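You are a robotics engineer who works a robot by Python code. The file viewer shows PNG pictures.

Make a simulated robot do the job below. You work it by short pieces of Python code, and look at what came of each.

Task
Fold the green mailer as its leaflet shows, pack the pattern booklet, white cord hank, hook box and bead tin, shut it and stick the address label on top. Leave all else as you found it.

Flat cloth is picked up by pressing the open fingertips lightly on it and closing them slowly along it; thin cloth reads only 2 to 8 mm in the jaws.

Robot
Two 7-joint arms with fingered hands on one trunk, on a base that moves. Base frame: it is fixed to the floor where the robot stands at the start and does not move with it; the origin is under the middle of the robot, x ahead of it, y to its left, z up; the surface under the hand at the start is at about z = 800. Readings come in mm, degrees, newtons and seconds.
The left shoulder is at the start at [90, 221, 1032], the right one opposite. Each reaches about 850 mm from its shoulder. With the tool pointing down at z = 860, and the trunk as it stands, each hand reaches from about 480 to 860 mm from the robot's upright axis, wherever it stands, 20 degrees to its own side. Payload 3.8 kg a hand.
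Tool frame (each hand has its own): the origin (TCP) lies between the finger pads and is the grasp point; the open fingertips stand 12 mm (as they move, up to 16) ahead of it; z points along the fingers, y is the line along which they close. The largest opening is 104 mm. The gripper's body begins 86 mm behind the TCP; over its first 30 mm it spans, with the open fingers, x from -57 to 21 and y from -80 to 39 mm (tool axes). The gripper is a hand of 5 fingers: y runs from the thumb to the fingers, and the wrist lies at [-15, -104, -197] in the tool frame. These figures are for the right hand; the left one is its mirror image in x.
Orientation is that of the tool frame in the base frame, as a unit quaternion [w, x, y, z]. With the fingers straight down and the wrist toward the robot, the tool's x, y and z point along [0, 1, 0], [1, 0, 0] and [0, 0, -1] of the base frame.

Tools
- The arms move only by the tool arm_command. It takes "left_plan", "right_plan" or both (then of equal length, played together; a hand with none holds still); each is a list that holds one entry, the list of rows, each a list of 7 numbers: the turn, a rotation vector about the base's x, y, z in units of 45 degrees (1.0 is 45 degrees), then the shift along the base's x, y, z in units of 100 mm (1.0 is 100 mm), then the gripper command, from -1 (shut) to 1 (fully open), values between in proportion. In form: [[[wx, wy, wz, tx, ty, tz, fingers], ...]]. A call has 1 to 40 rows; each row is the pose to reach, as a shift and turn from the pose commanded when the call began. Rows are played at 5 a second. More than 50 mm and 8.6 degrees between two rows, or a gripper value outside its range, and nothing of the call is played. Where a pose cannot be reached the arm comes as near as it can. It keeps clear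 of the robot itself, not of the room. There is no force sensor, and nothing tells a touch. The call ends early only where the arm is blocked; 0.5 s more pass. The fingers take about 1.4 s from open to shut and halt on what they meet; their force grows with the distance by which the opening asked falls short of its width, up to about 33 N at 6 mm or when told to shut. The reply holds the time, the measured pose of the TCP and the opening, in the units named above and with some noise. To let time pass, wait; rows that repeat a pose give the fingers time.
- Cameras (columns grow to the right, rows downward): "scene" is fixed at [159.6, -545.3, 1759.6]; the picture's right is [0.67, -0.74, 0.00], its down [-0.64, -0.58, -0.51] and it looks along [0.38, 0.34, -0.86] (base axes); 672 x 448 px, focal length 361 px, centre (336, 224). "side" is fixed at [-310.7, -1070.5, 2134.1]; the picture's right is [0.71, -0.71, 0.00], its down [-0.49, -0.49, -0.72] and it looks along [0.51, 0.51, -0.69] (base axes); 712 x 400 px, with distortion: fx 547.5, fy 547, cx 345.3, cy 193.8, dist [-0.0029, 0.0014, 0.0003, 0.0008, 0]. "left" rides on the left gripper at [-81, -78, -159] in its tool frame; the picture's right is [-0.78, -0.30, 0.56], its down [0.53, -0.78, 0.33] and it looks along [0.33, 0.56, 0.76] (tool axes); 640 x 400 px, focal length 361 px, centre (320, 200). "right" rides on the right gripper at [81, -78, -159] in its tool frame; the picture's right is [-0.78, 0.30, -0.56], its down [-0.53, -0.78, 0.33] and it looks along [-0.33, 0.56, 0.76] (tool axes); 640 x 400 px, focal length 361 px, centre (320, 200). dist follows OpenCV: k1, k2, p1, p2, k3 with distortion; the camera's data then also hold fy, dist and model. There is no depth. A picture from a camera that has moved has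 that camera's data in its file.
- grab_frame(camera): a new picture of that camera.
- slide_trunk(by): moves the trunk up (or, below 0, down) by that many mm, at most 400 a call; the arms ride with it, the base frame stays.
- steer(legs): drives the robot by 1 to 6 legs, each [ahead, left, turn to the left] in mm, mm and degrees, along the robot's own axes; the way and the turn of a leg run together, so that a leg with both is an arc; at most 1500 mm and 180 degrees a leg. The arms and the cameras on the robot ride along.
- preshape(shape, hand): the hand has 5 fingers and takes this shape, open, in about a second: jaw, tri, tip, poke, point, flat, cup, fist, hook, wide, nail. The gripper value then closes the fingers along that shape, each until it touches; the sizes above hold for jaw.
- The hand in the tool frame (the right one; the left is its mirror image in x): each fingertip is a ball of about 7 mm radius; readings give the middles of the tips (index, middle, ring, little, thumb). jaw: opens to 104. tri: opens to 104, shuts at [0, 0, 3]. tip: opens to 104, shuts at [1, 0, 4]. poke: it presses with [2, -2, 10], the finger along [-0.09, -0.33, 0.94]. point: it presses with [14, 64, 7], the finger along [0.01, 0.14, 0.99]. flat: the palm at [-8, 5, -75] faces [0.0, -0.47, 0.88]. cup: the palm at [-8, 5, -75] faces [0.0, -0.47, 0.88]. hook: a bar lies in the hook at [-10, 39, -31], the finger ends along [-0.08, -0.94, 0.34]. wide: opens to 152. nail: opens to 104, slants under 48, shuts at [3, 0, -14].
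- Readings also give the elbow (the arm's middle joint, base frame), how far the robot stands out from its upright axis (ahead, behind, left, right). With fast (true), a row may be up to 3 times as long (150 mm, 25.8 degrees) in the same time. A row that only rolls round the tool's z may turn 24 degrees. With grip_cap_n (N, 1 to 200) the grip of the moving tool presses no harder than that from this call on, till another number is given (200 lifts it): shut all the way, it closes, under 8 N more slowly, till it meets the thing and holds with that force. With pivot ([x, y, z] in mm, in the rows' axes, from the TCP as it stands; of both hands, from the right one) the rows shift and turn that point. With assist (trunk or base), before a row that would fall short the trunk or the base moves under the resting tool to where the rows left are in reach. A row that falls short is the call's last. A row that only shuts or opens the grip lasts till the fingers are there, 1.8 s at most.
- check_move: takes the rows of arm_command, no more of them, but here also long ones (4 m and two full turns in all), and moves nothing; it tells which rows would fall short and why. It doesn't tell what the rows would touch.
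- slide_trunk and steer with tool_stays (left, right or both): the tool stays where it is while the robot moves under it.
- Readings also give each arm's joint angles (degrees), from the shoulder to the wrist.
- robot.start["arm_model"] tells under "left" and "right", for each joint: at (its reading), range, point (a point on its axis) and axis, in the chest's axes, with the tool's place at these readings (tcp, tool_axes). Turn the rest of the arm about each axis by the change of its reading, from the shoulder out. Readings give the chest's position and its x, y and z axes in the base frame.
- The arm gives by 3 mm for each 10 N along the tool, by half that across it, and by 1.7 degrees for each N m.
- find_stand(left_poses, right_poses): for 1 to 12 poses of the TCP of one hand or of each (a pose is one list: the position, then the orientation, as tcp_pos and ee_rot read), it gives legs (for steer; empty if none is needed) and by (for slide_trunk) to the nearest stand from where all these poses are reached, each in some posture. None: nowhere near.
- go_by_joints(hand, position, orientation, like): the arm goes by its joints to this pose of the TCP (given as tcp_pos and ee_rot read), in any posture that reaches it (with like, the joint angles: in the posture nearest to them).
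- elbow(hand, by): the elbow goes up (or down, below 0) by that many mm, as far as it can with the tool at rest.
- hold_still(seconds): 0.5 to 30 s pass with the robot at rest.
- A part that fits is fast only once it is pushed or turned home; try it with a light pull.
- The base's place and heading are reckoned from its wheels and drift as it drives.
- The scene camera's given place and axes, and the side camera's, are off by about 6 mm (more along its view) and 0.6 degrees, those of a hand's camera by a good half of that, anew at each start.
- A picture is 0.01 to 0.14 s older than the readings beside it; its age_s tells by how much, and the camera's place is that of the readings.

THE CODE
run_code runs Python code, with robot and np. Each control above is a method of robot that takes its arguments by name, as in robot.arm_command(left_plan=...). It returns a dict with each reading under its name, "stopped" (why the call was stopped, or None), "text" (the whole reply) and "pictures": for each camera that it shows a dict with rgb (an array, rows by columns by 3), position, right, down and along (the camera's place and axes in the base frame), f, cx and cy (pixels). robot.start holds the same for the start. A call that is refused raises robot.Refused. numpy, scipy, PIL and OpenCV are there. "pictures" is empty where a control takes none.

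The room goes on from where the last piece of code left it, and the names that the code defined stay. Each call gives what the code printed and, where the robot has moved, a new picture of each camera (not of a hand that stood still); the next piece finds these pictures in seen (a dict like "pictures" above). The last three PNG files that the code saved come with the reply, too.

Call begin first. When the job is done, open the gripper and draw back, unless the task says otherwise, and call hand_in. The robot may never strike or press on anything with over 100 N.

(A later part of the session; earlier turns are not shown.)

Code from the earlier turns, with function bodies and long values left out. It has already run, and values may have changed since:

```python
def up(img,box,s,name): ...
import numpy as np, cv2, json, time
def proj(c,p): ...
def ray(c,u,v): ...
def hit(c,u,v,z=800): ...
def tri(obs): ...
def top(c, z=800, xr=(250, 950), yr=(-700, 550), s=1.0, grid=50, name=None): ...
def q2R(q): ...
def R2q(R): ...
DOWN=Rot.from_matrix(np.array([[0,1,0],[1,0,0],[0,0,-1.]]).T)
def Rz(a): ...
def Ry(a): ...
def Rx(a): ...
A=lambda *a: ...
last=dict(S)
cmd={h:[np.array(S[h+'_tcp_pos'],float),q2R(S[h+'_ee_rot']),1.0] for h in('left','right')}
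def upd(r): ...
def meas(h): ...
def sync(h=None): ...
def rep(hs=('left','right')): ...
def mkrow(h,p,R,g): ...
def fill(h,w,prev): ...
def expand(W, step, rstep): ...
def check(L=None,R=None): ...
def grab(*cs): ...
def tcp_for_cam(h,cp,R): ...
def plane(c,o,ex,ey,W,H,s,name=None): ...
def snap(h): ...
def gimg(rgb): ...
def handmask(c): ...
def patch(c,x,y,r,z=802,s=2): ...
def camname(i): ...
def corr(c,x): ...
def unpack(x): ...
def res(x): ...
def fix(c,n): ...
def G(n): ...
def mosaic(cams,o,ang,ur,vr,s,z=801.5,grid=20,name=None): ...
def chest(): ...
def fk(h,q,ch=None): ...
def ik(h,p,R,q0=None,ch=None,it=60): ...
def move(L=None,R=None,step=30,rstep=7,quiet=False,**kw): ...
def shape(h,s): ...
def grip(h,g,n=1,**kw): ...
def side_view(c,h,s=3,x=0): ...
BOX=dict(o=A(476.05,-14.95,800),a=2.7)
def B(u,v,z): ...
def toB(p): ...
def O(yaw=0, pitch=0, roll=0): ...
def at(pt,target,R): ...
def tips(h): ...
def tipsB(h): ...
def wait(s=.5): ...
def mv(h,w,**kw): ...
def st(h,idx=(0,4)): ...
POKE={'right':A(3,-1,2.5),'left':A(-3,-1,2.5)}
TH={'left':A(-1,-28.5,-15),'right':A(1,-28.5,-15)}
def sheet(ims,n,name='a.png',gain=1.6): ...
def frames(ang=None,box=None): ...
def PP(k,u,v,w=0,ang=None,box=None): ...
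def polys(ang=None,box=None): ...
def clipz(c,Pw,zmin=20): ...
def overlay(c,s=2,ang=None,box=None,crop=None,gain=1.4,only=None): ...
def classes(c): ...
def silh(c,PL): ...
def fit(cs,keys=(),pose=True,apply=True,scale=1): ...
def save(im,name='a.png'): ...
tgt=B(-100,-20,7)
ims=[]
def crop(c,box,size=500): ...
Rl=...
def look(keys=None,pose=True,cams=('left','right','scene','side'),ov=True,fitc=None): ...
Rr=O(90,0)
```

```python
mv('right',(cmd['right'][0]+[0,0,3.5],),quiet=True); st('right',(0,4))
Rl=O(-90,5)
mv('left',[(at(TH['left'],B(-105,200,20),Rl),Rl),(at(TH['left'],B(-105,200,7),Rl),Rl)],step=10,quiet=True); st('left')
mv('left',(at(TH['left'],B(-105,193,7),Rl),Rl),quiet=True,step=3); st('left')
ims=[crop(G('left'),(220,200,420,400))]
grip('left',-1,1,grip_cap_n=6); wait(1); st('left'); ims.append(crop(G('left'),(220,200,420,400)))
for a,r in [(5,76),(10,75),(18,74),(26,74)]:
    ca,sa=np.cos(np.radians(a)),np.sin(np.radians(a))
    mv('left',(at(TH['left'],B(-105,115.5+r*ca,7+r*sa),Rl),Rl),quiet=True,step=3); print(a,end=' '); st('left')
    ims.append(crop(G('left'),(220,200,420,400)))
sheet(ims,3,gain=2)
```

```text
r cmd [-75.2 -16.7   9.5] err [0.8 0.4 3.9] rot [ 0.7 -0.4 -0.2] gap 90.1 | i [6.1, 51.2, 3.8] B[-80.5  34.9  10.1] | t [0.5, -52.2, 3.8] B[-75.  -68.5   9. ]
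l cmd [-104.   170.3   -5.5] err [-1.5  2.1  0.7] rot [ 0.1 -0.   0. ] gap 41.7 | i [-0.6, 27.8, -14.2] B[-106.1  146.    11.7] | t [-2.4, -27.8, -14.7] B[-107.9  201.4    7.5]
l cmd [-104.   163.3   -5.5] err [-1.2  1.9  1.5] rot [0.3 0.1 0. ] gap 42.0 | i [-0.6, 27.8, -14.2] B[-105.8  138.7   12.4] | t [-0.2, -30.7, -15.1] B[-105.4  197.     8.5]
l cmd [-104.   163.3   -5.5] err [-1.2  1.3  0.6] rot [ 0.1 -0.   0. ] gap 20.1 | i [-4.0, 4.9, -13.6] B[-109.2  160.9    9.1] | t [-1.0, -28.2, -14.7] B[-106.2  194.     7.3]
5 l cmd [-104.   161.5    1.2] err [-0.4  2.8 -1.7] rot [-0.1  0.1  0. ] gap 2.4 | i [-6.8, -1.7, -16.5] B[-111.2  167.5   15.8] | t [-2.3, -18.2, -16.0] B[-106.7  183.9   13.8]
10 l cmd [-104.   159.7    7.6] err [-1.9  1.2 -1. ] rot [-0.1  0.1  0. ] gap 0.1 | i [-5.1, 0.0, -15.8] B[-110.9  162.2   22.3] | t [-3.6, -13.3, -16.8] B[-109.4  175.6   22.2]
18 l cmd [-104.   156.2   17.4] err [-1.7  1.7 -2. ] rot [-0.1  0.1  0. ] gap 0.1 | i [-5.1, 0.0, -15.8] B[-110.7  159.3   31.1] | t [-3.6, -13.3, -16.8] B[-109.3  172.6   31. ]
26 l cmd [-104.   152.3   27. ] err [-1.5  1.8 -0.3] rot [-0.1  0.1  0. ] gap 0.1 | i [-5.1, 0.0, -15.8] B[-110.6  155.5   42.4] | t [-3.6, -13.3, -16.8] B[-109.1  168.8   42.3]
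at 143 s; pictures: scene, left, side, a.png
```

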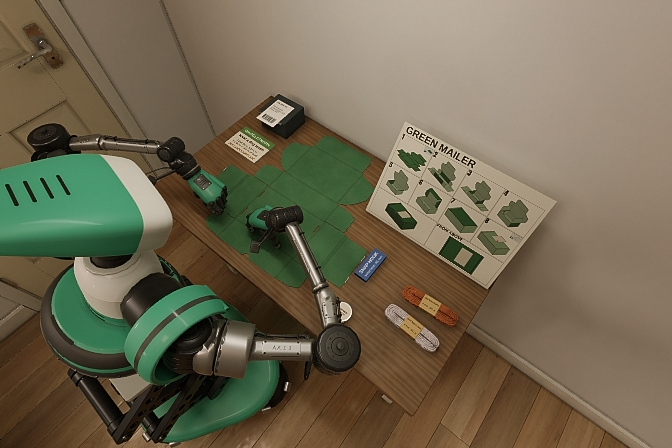

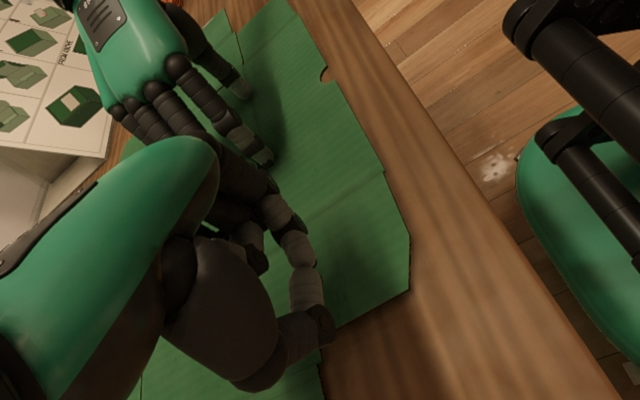

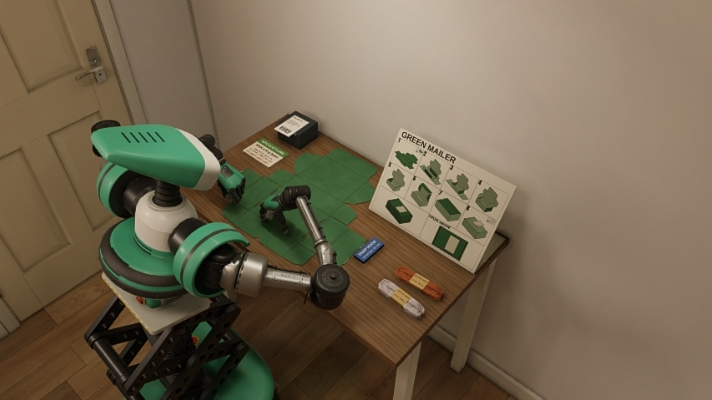

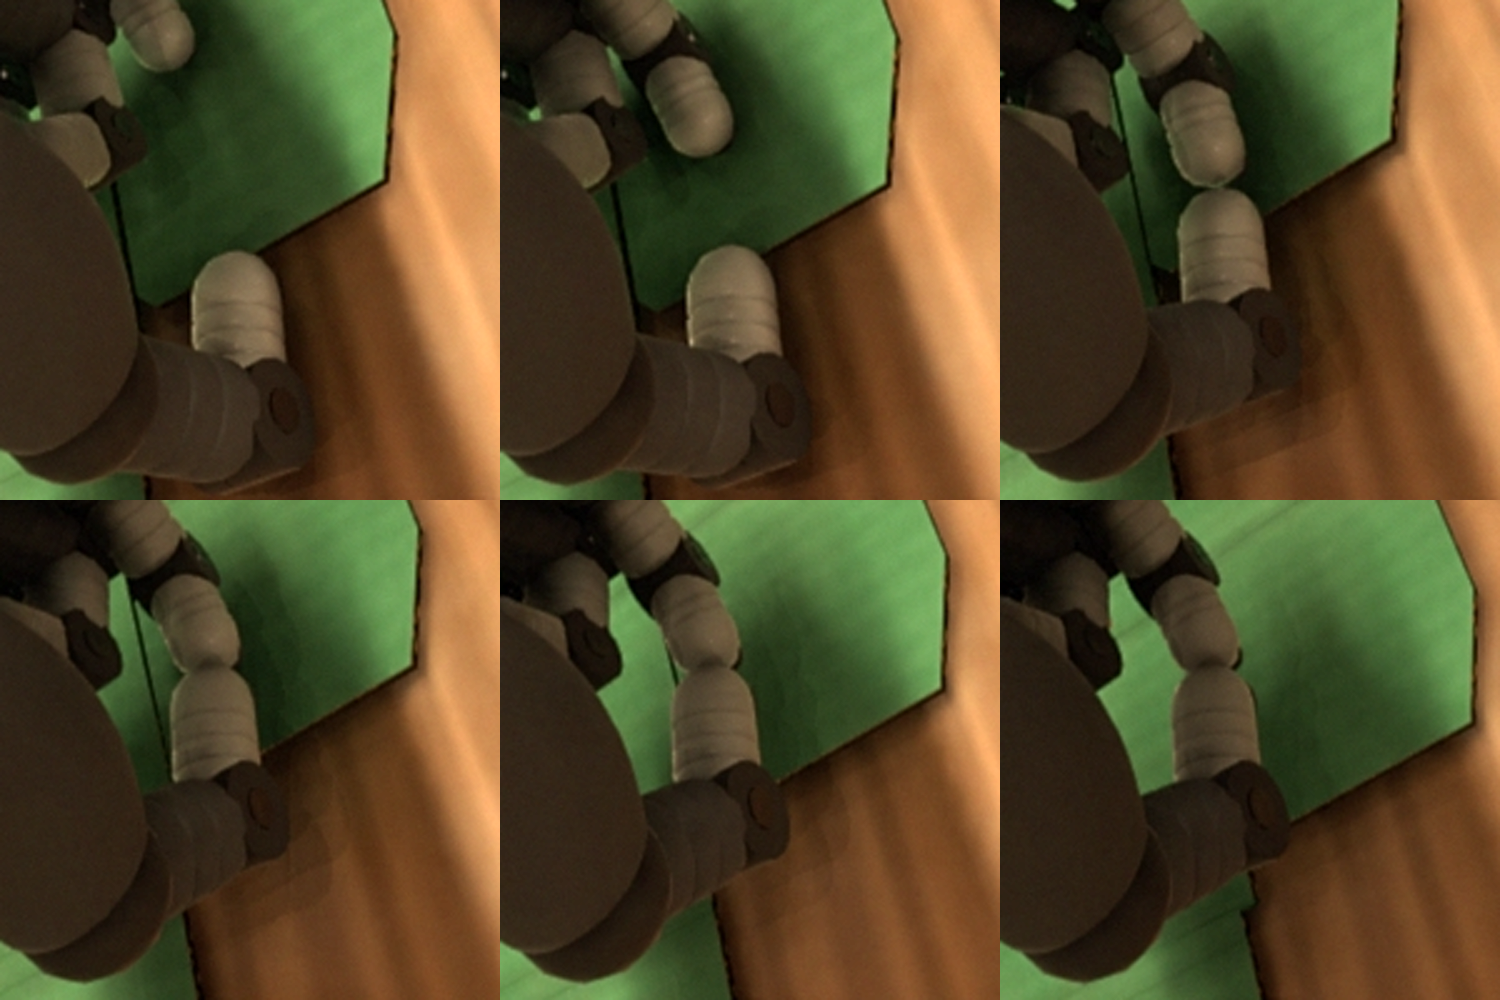

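```python
move(L=(cmd['left'][0]+[0,30,60],),R=(cmd['right'][0]+[0,0,70],),quiet=True)
grip('left',-.2,1,grip_cap_n=200)
move(L=(A(470,230,960),Rz(-50)*DOWN),R=(A(470,-200,960),Rz(50)*DOWN))
cs=look([]); b0=dict(BOX)
r=upd(robot.steer(legs=[[-130,0,0]])); print(r['text'].split('clock')[0],last['robot x, y, heading']); sync()
move(L=(A(420,230,960),Rz(-50)*DOWN),R=(A(420,-200,960),Rz(50)*DOWN))
cs=look([],cams=('left','right'))
```

```text
left p [466.9 231.8 956.8] err [-3.1  1.8 -3.2] rerr [0.1 0.  0.2] gap 40.7 nail J [89, 80, -52, 121, 104, -74, -8] elb [163, 505, 1036]
right p [ 468.4 -197.4  961.5] err [-1.6  2.6  1.5] rerr [ 0.1 -0.   0.1] gap 90.2 jaw J [94, 75, -57, 122, 101, -73, -2] elb [185, -500, 1037]
fit o [476.6 -30.  800. ] a 5.53 {}
 [-127.5, 0.9, -0.2]
left p [419.6 231.2 959.1] err [-0.4  1.2 -0.9] rerr [ 0.1 -0.1  0.1] gap 40.7 nail J [91, 65, -53, 104, 97, -78, -12] elb [103, 476, 1019]
right p [ 419.9 -200.1  960.4] err [-0.1 -0.1  0.4] rerr [ 0.1 -0.   0.1] gap 90.2 jaw J [95, 62, -58, 105, 96, -76, -8] elb [119, -469, 1029]
fit o [476.6 -29.  800. ] a 5.2 {}
at 151 s; pictures: scene, right, left, side, a.png
```

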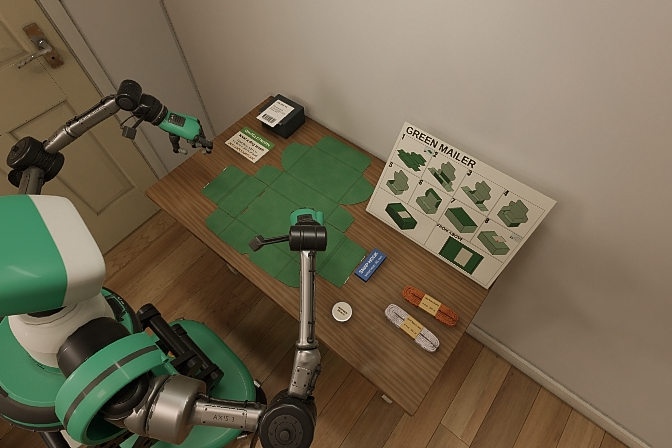

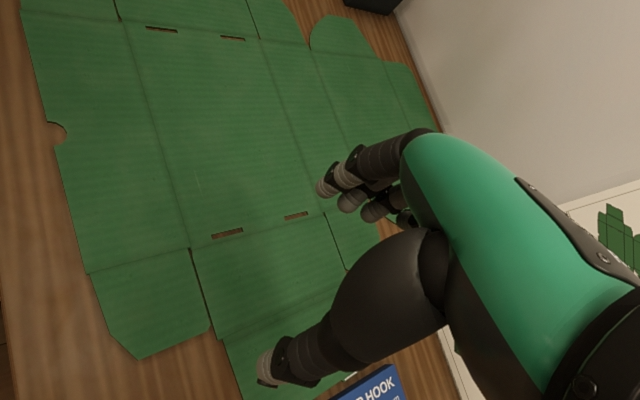

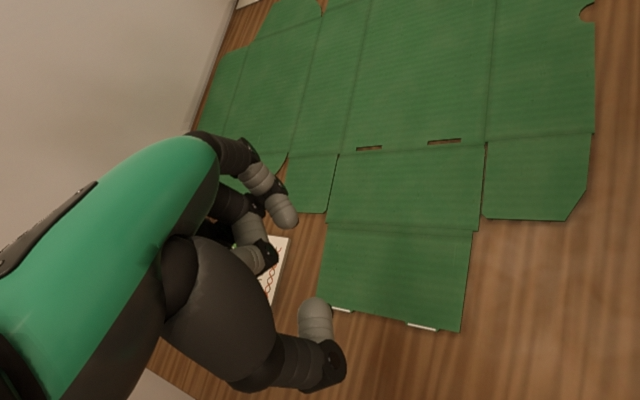

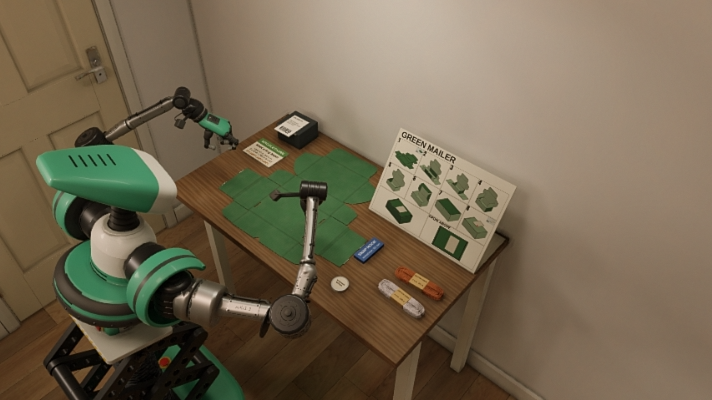

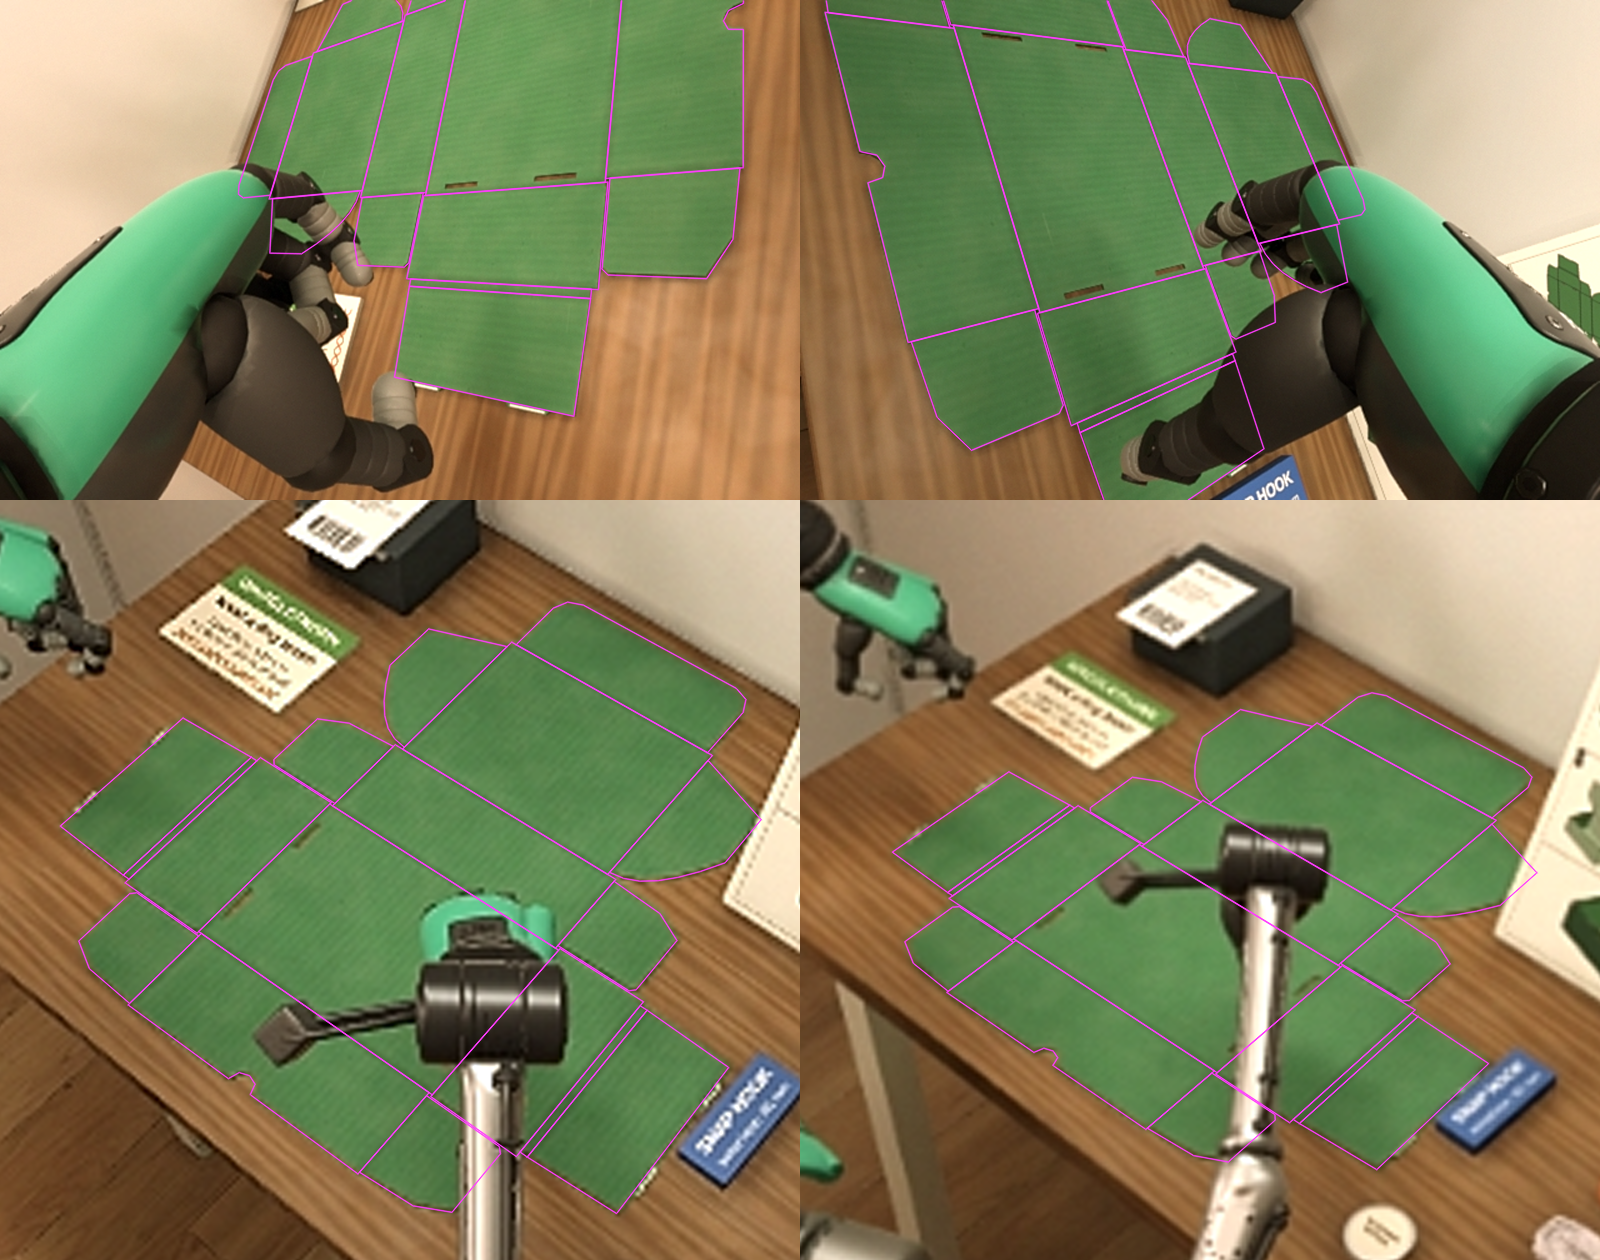

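```python
shape('right','wide'); grip('right',.75,2)
print(last['right_fingertips'])
def touch(h,z0,zmin,depth=2.5,dz=1.5,idx=(0,1,4),verbose=False):
    # lower until the arm lags 'depth' mm
    p=cmd[h][0].copy(); z=z0
    while z>=zmin:
        p[2]=800+z; mv(h,(p.copy(),),quiet=True,step=4)
        e=meas(h)[0][2]-p[2]
        if verbose: st(h,idx)
        if e>=depth: break
        z-=dz
    st(h,idx); return z
Rr=O(85)
mv('right',[(B(30,0,60),Rr),(B(30,0,12),Rr)],quiet=True); st('right',(0,1,4))
touch('right',6,-8,depth=2.5,verbose=True)
p0=cmd['right'][0].copy()
mv('right',(p0+[-40,12,0],),step=6,quiet=True); st('right',(0,1,4))
cs=look([])
```

```text
[[6.1, 73.6, -7.5], [-11.1, 73.9, -5.3], [-27.2, 73.6, -9.3], [-44.6, 70.1, -29.6], [0.1, -73.8, -6.6]]
r cmd [30. -0. 12.] err [ 1.2 -2.5 -0.2] rot [-0.1 -0.   0.1] gap 133.2 | i [5.9, 72.9, -5.9] B[31.4 70.7 17.6] | m [-11.1, 73.9, -5.3] B[48.5 70.2 17. ] | t [0.1, -73.8, -6.6] B[ 24.8 -76.   18.5]
r cmd [30. -0.  6.] err [ 0.2 -1.2 -0.3] rot [-0.1  0.1  0.1] gap 133.2 | i [5.9, 72.9, -5.9] B[30.5 72.  11.5] | m [-11.1, 73.9, -5.3] B[47.5 71.5 10.8] | t [0.1, -73.8, -6.6] B[ 23.8 -74.7  12.4]
r cmd [30.  -0.   4.5] err [ 0.6 -1.3  0.9] rot [-0.1 -0.   0.1] gap 133.3 | i [5.9, 72.9, -5.9] B[30.8 71.8 11.2] | m [-11.1, 73.9, -5.3] B[47.9 71.4 10.6] | t [0.1, -73.8, -6.6] B[ 24.2 -74.8  12.1]
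r cmd [30. -0.  3.] err [ 0.7 -1.2  0.7] rot [ 0.2 -0.1  0.1] gap 133.4 | i [5.9, 72.9, -5.9] B[30.9 71.9  9.9] | m [-11.0, 74.1, -6.0] B[47.9 71.6 10. ] | t [0.1, -73.8, -6.6] B[ 24.3 -74.8  10. ]
r cmd [30.  -0.   1.5] err [ 0.9 -1.2  2. ] rot [ 0.5 -0.1  0. ] gap 132.6 | i [5.9, 72.9, -5.9] B[31.3 71.9 10. ] | m [-11.3, 74.6, -4.4] B[48.6 72.2  8.5] | t [0.1, -73.8, -6.6] B[ 24.4 -74.7   9.5]
r cmd [30. -0.  0.] err [1.5 0.5 3.9] rot [ 0.6 -0.1  0. ] gap 132.9 | i [5.9, 72.9, -5.9] B[31.9 73.6 10.5] | m [-11.3, 74.6, -4.4] B[49.2 73.8  9.1] | t [-0.7, -74.5, -6.7] B[ 25.7 -73.8   9.9]
r cmd [30. -0.  0.] err [1.5 0.5 3.9] rot [ 0.6 -0.1  0. ] gap 132.9 | i [5.9, 72.9, -5.9] B[31.9 73.6 10.5] | m [-11.3, 74.6, -4.4] B[49.2 73.8  9.1] | t [-0.7, -74.5, -6.7] B[ 25.7 -73.8   9.9]
r cmd [-8.7 15.6  0. ] err [2.3 0.1 4. ] rot [ 0.8 -0.5 -0.3] gap 132.8 | i [5.9, 72.9, -5.9] B[-5.6 88.7 10.9] | m [-11.3, 74.6, -4.4] B[11.7 88.9  9.5] | t [0.5, -74.1, -6.2] B[-13.9 -58.1   9.2]
fit o [476.6 -29.  800. ] a 5.2 {}
at 160 s; pictures: scene, right, side, a.png
```

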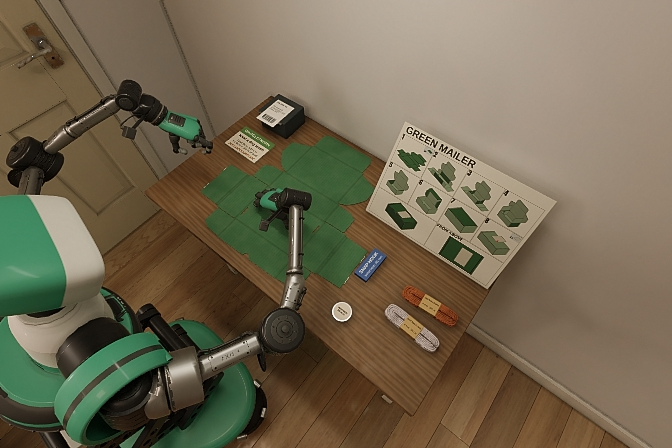

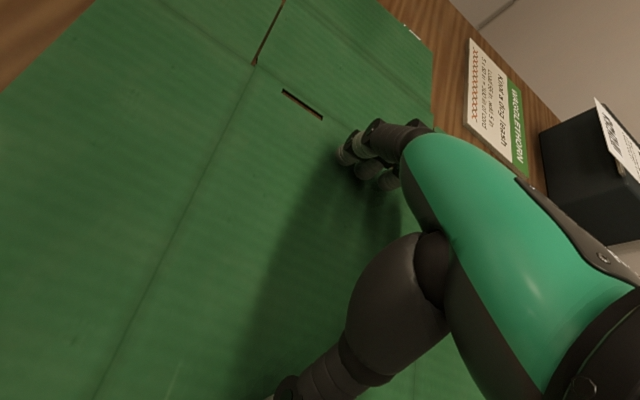

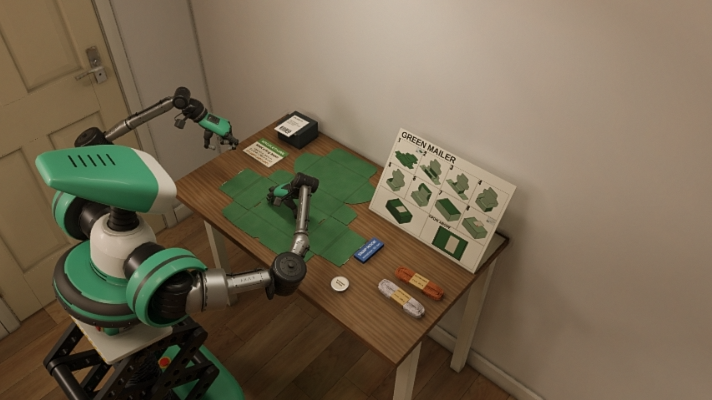

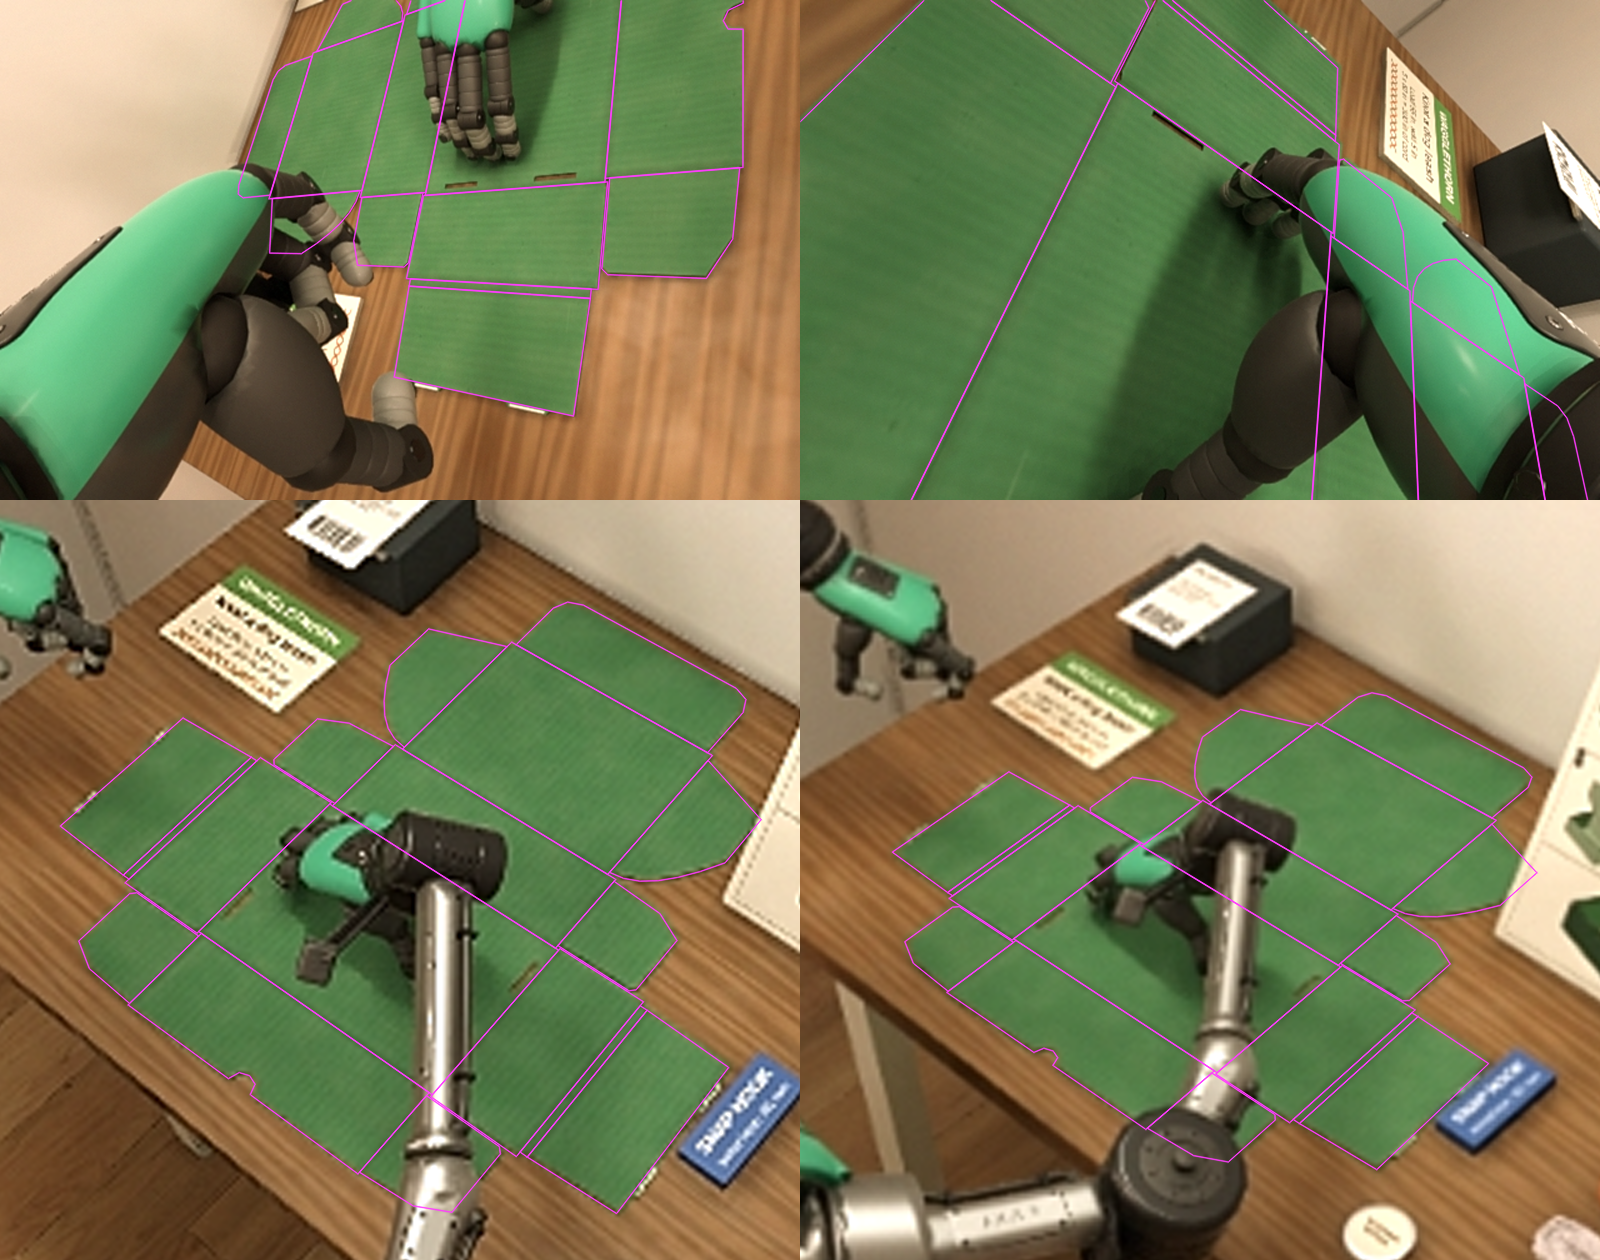

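```python
mv('right',(cmd['right'][0]+[0,-30,70],),quiet=True)
shape('right','flat'); shape('left','flat')
print(last['right_fingertips'],last['left_fingertips'])
FL={'right':A(-11,104,-17),'left':A(11,104,-17)}
Rr=O(40,-5);Rl=O(-40,-5)
def both(pl,pr,**kw): return move(L=(at(FL['left'],pl,Rl),Rl),R=(at(FL['right'],pr,Rr),Rr),quiet=True,**kw)
both(B(55,85,60),B(55,-85,60)); both(B(55,85,15),B(55,-85,15))
for z in [10,7,4]:
    both(B(55,85,z),B(55,-85,z),step=3); st('left',(0,1,2)); st('right',(0,1,2))
d=A(-40,12,0)
both(B(55,85,4)+d,B(55,-85,4)+d,step=6); st('left',(0,1,2)); st('right',(0,1,2))
cs=look([],ov=True)
```

```text
[[12.6, 96.2, -24.4], [-10.3, 104.0, -16.1], [-33.2, 96.6, -23.9], [-55.0, 75.2, -36.0], [40.2, 56.8, -47.2]] [[-10.3, 94.2, -22.0], [11.5, 103.4, -16.8], [31.8, 88.6, -15.7], [55.7, 63.7, -26.4], [-48.2, 53.0, -45.9]]
l cmd [-32.6 144.1   2.1] err [ 1.5  1.1 -0. ] rot [-0.2 -0.1 -0.1] gap 0.0 | i [-11.2, 93.9, -21.5] B[34.6 75.3 15.6] | m [11.5, 105.9, -18.9] B[58.2 85.1 12. ] | r [32.0, 96.0, -19.4] B[ 63.9 107.1  13.3]
r cmd [ -32.6 -144.1    2.1] err [ 0.3 -0.7 -0. ] rot [ 0.1  0.1 -0.2] gap 96.3 | i [12.6, 96.2, -24.4] B[ 34.9 -72.4  18. ] | m [-10.1, 106.3, -19.0] B[ 56.8 -83.7  11.7] | r [-33.2, 96.6, -23.9] B[  64.5 -107.4   17.4]
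l cmd [-32.6 144.1  -0.9] err [1.4 2.1 0.1] rot [-0.2 -0.1 -0.1] gap 0.0 | i [-11.2, 93.9, -21.5] B[34.6 76.2 12.7] | m [10.5, 105.3, -19.5] B[57.1 85.5  9.8] | r [32.0, 96.0, -19.4] B[ 63.9 108.   10.4]
r cmd [ -32.6 -144.1   -0.9] err [ 0.9 -0.4 -1.8] rot [ 0.3 -0.1 -0.2] gap 96.3 | i [12.6, 96.2, -24.4] B[ 35.5 -72.1  13.6] | m [-10.6, 107.3, -19.8] B[ 58.5 -83.1   8.1] | r [-33.2, 96.6, -23.9] B[  65.1 -107.1   13. ]
l cmd [-32.6 144.1  -3.9] err [ 1.7  0.8 -0.2] rot [-0.2 -0.5 -0. ] gap 0.0 | i [-11.2, 93.9, -21.5] B[34.9 75.1 10. ] | m [11.1, 107.2, -20.1] B[59.3 83.7  7.6] | r [32.0, 96.0, -19.4] B[ 64.2 106.9   7.9]
r cmd [ -32.6 -144.1   -3.9] err [ 0.8 -0.3  0.4] rot [ 0.4 -0.3 -0. ] gap 96.3 | i [12.6, 96.2, -24.4] B[ 35.1 -72.   13.3] | m [-11.1, 106.4, -20.3] B[ 57.9 -83.8   8.3] | r [-33.2, 96.6, -23.9] B[  64.8 -106.9   12.7]
l cmd [-71.3 159.7  -3.9] err [1.1 1.1 0.6] rot [-0.5 -0.5 -0.1] gap 0.0 | i [-11.2, 93.9, -21.5] B[-4.6 90.9 11.1] | m [9.8, 106.2, -20.3] B[18.2 99.1  9. ] | r [32.1, 93.8, -18.2] B[ 23.  124.2   7.8]
r cmd [ -71.3 -128.5   -3.9] err [-0.3  0.1 -1.1] rot [ 0.2 -0.4 -0.2] gap 96.3 | i [12.6, 96.2, -24.4] B[ -4.6 -56.1  11.7] | m [-9.5, 107.5, -19.5] B[ 17.9 -66.1   6. ] | r [-33.2, 96.6, -23.9] B[ 25.  -91.1  11.3]
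fit o [468.6 -26.4 800. ] a 5.2 {}
at 170 s; pictures: scene, right, left, side, a.png
```

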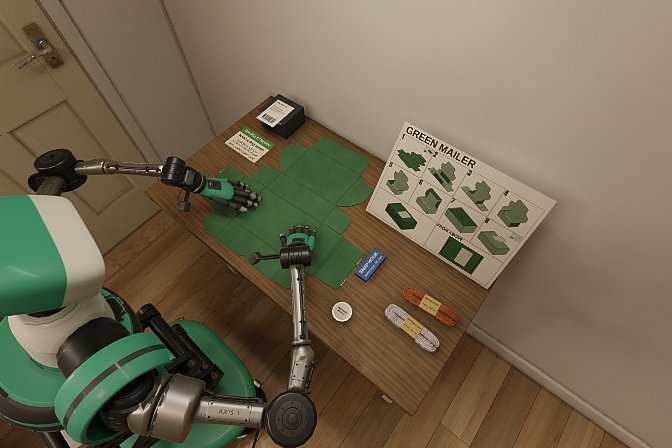

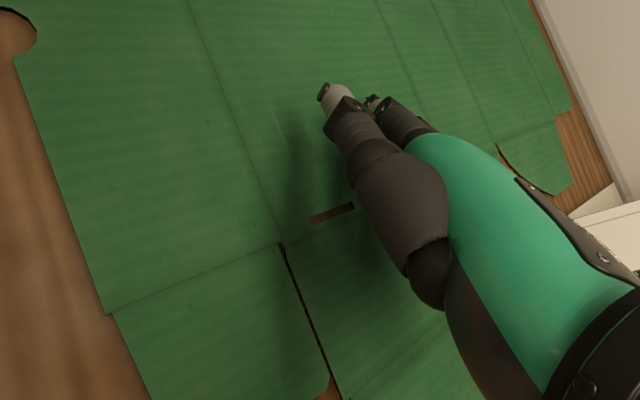

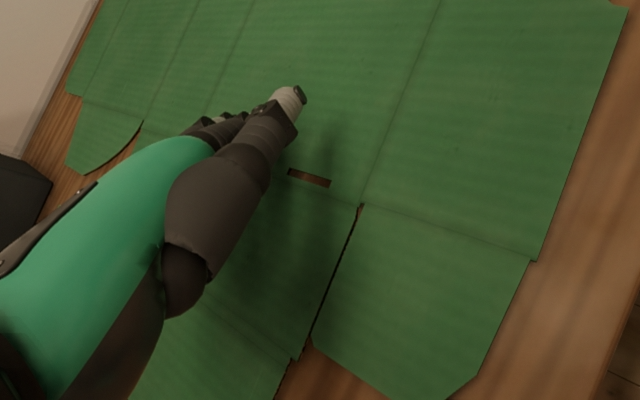

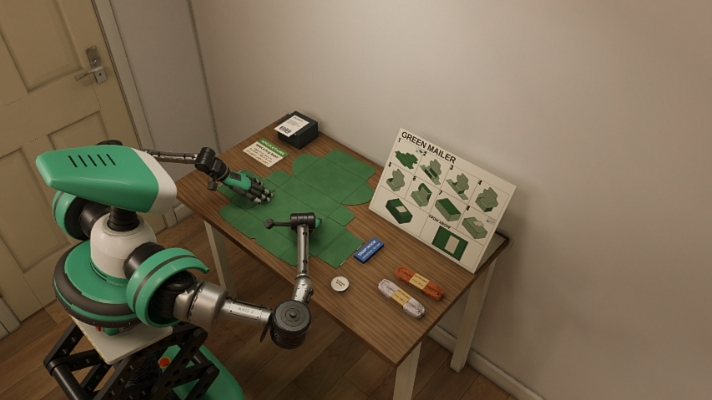

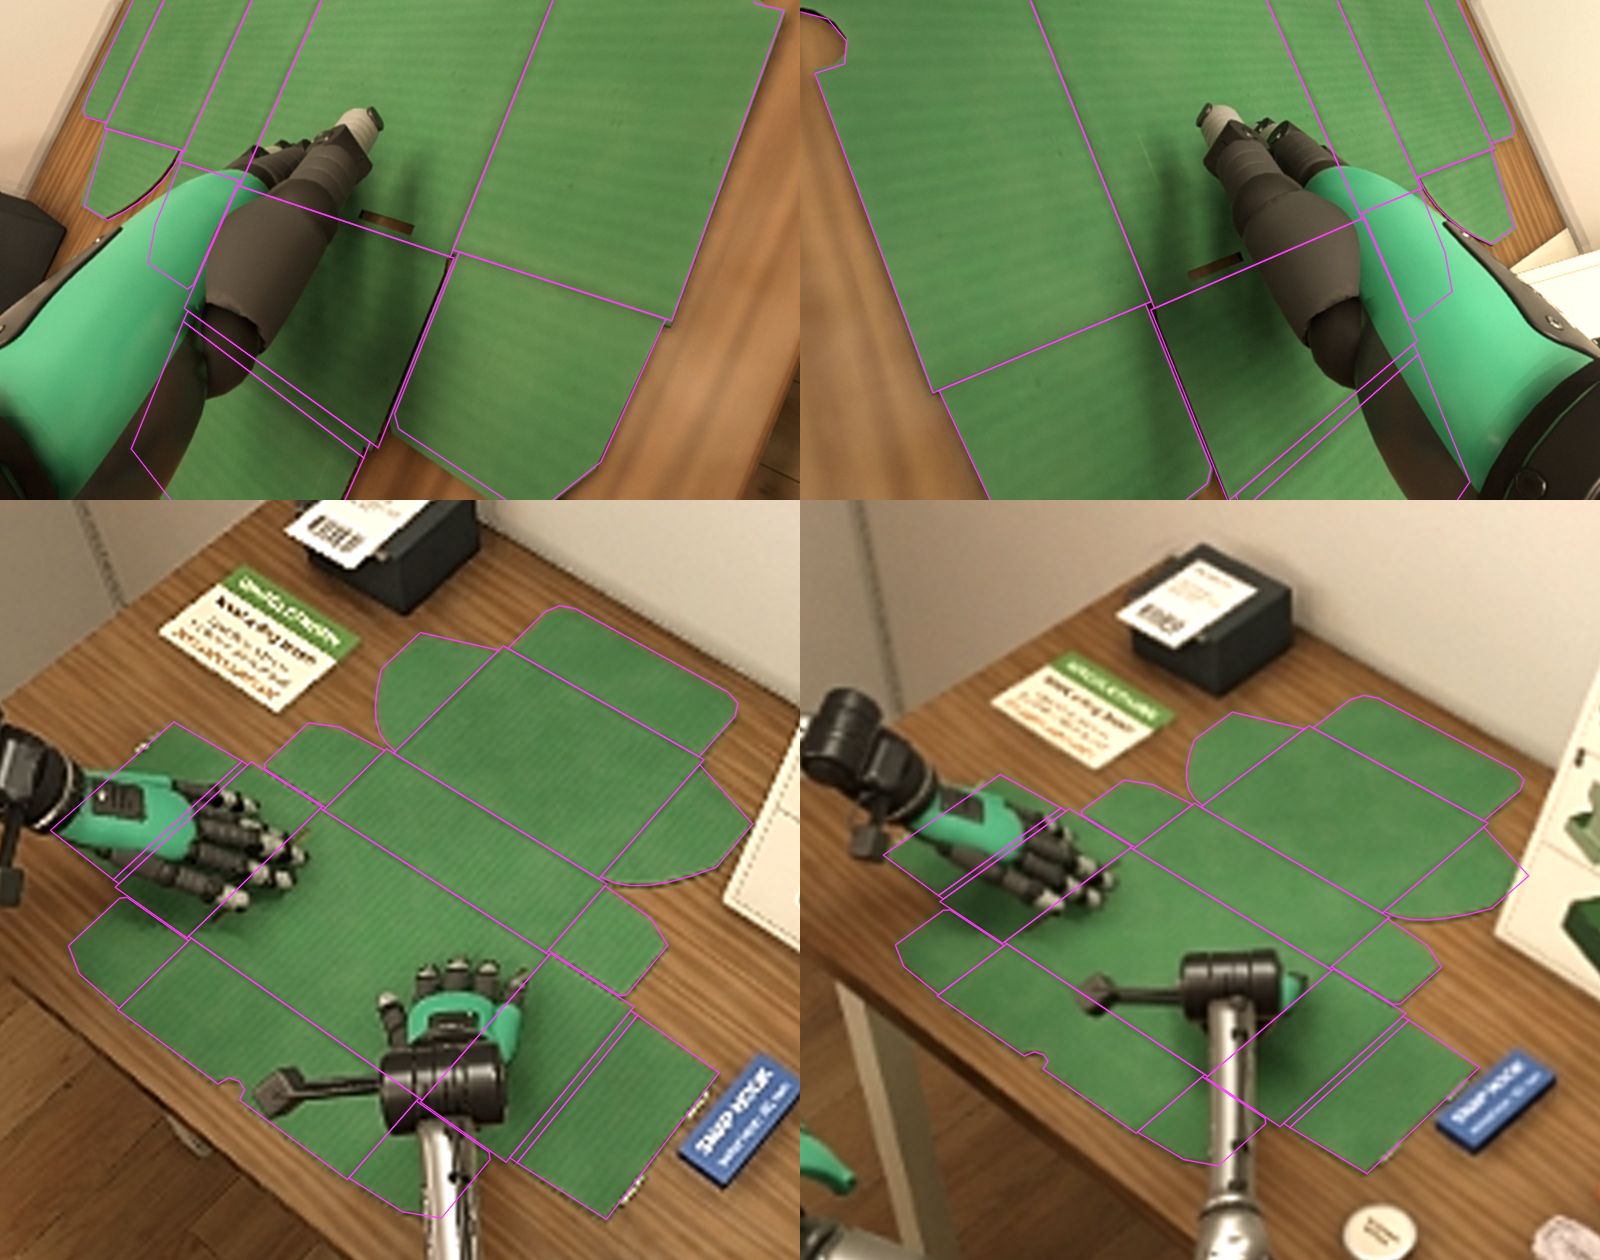

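```python
both(B(30,95,25),B(30,-75,25)); both(B(55,85,20),B(55,-85,20))
for z in [4,1,-2]:
    both(B(55,85,z),B(55,-85,z),step=4); st('left',(0,1,2)); st('right',(0,1,2))
d=A(-40,8,0)
both(B(55,85,-2)+d,B(55,-85,-2)+d,step=6); st('left',(0,1,2)); st('right',(0,1,2))
BOX['o']=BOX['o']+d*.6
fit([G(n) for n in('scene','side','left','right')],scale=2)
```

```text
l cmd [-32.6 144.1  -3.9] err [1.1 1.  0.5] rot [-0.4 -0.5 -0.1] gap 0.0 | i [-11.2, 93.9, -21.5] B[34.2 75.1 10.8] | m [10.9, 107.5, -20.3] B[58.8 83.4  8.6] | r [32.1, 95.1, -19.7] B[ 62.9 107.6   8.9]
r cmd [ -32.6 -144.1   -3.9] err [ 1.3  0.3 -0.6] rot [ 0.5 -0.4 -0.2] gap 96.3 | i [12.6, 96.2, -24.4] B[ 35.7 -71.5  12.5] | m [-11.3, 106.8, -19.4] B[ 58.8 -83.3   6.7] | r [-33.2, 96.6, -23.9] B[  65.3 -106.4   11.9]
l cmd [-32.6 144.1  -6.9] err [ 0.3 -0.7  1.8] rot [-0.5 -0.9 -0. ] gap 0.0 | i [-11.2, 93.9, -21.5] B[33.4 73.7  9.9] | m [11.0, 106.9, -22.0] B[57.6 82.3  9.5] | r [33.1, 94.4, -19.9] B[ 62.2 107.3   8.3]
r cmd [ -32.6 -144.1   -6.9] err [ 0.6 -0.6  0.4] rot [ 0.6 -0.8 -0.3] gap 96.3 | i [12.6, 96.2, -24.4] B[ 35.  -72.6  11.1] | m [-11.0, 108.0, -22.6] B[ 59.1 -83.3   8.5] | r [-33.2, 96.6, -23.9] B[  64.6 -107.6   10.7]
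l cmd [-32.6 144.1  -9.9] err [-0.6 -0.2  1.7] rot [-0.8 -1.3  0.1] gap 0.0 | i [-11.8, 95.0, -23.6] B[33.2 73.2  9.6] | m [10.3, 107.8, -21.7] B[57.1 82.   6.9] | r [32.2, 97.1, -23.4] B[ 63.  105.6   9.3]
r cmd [ -32.6 -144.1   -9.9] err [ 0.4 -0.1  2.3] rot [ 0.8 -1.2 -0.3] gap 96.3 | i [12.6, 96.2, -24.4] B[ 34.8 -72.1  10.6] | m [-11.0, 108.0, -22.6] B[ 58.8 -82.8   8.2] | r [-33.2, 96.6, -23.9] B[  64.3 -107.1   10.3]
l cmd [-71.7 155.7  -9.9] err [ 0.8 -1.3  3.2] rot [-1.  -1.6 -0. ] gap 95.8 | i [-11.0, 96.0, -25.2] B[-3.5 83.4 13.1] | m [11.4, 107.7, -20.0] B[19.7 93.2  7.3] | r [32.3, 97.8, -23.7] B[ 25.7 115.5  11.6]
r cmd [ -71.7 -132.5   -9.9] err [1.6 0.1 2.6] rot [ 1.  -1.4 -0.6] gap 96.3 | i [12.6, 96.2, -24.4] B[ -2.8 -60.8  11.4] | m [-11.0, 107.4, -20.6] B[ 20.7 -72.1   7. ] | r [-33.2, 96.6, -23.9] B[ 26.6 -96.   11.1]
fit o [457.6 -23.2 800. ] a 4.87 {}
at 176 s; pictures: scene, right, left, side
```

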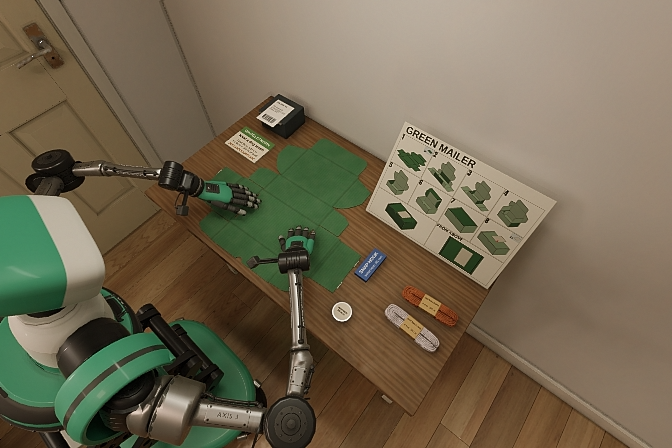

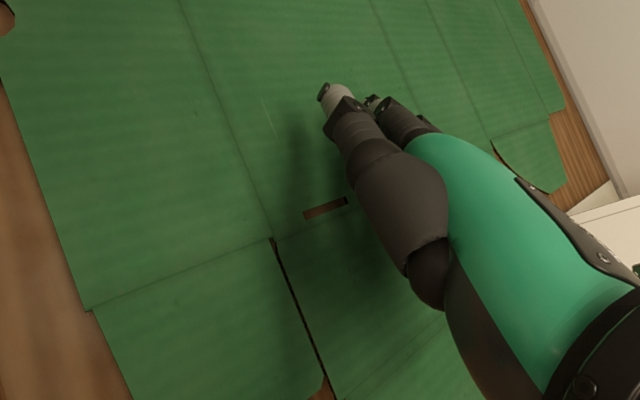

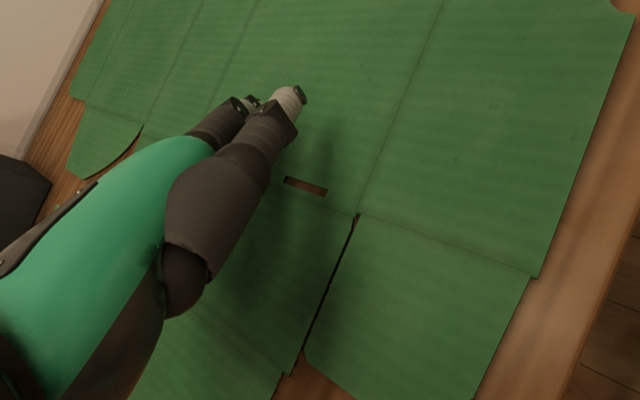

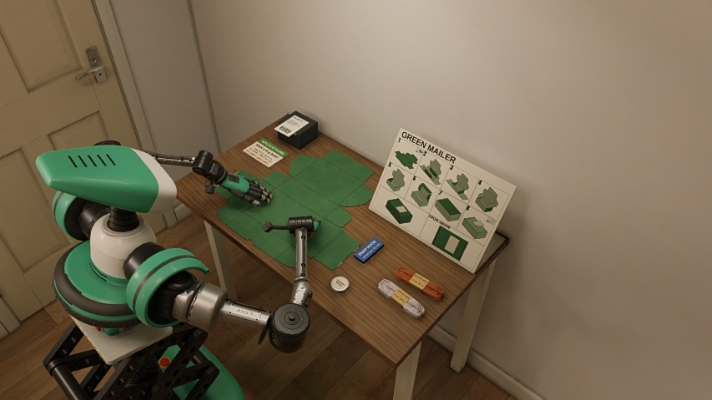

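```python
move(L=(cmd['left'][0]+[0,30,70],),R=(cmd['right'][0]+[0,-30,70],),quiet=True)
shape('right','poke'); shape('left','poke')
Rr=O(25,8);Rl=O(-25,8)
def both(pl,pr,PT=None,**kw):
    PT=PT or POKE
    return move(L=(at(PT['left'],pl,Rl),Rl),R=(at(PT['right'],pr,Rr),Rr),quiet=True,**kw)
both(B(88,235,60),B(88,-235,60)); both(B(88,235,14),B(88,-235,14))
both(B(88,235,7),B(88,-235,7),step=3); st('left',(0,)); st('right',(0,))
both(B(40,235,7),B(40,-235,7),step=6); st('left',(0,)); st('right',(0,))
BOX['o']=B(-25,0,0)
fit([G(n) for n in('scene','side','left','right')],scale=2)
```

```text
l cmd [ 89.9 237.4   9.6] err [-0.9 -0.2  1.5] rot [0.  0.  0.1] gap 0.1 | i [-1.7, 1.3, 2.5] B[ 89.8 235.    8.8]
r cmd [  89.9 -237.4    9.6] err [-1.1 -1.5  1. ] rot [ 0.  -0.3  0.1] gap 0.0 | i [3.4, 1.6, 2.4] B[  89.1 -235.1    8.4]
l cmd [ 41.9 237.4   9.6] err [-0.5  0.2  0.6] rot [-0.  -0.2  0. ] gap 0.1 | i [-2.6, 3.7, 4.0] B[ 44.1 233.5   6.8]
r cmd [  41.9 -237.4    9.6] err [1.5 0.9 0.4] rot [-0.  -0.4  0.1] gap 0.0 | i [2.1, 0.2, 3.3] B[  43.1 -234.4    6.8]
fit o [425.6 -27.3 800. ] a 4.87 {}
at 186 s; pictures: scene, right, left, side
```

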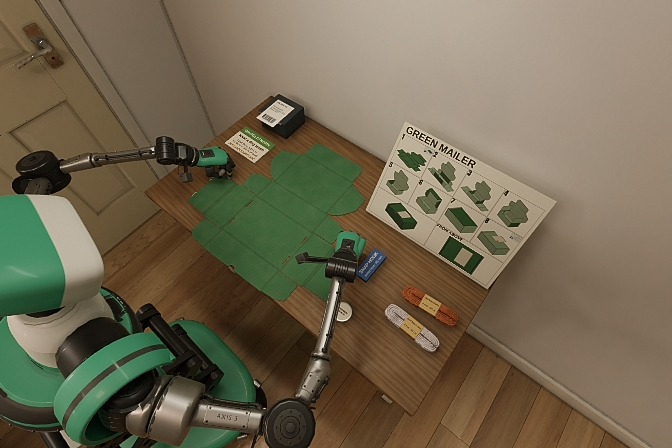

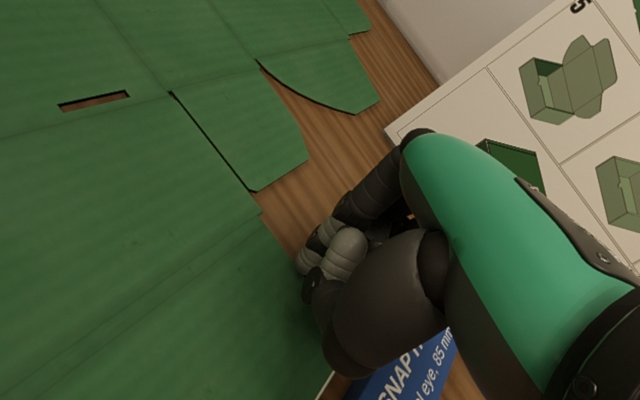

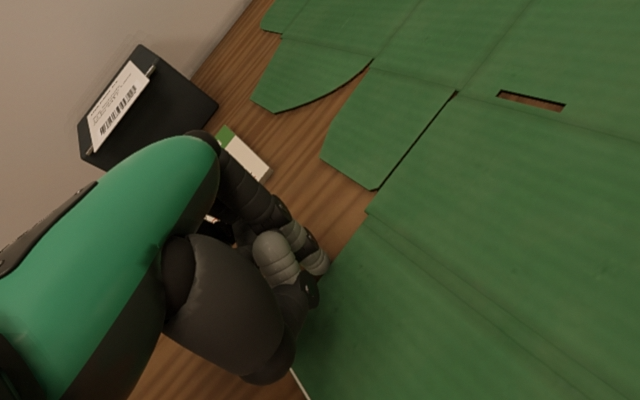

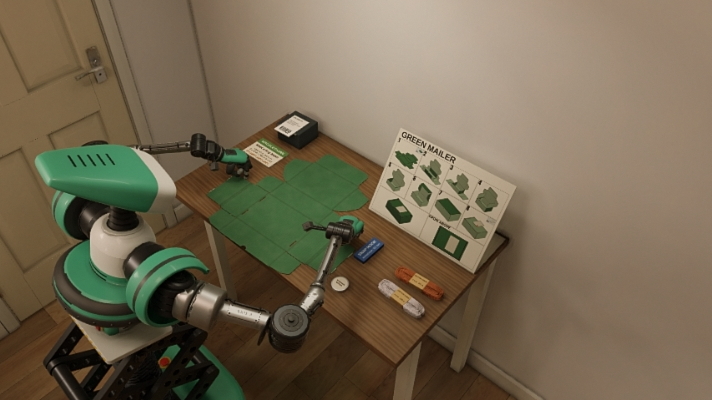

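```python
BOX['o']=A(313,-25,800);BOX['a']=2.7
Rr=O(27,8);Rl=O(-23,8)
both(B(72.5,240,7),B(72.5,-230,7),step=7); st('left',(0,)); st('right',(0,))
both(B(85,240,9),B(85,-230,9),step=7)
both(B(85,250,110),B(85,-240,110))
cs=look([])
```

```text
l cmd [ 74.3 242.5   9.6] err [1.1 0.8 0.7] rot [-0.1 -0.1  0.1] gap 0.1 | i [-3.2, -2.5, 2.2] B[ 72.1 241.2   7.8]
r cmd [  74.4 -232.4    9.6] err [ 0.7  1.5 -0.9] rot [-0.1 -0.2  0.3] gap 0.0 | i [3.6, -6.8, 0.4] B[  67.5 -230.8    7.3]
fit o [309.5 -24.5 800. ] a 2.87 {}
at 193 s; pictures: scene, right, left, side, a.png
```

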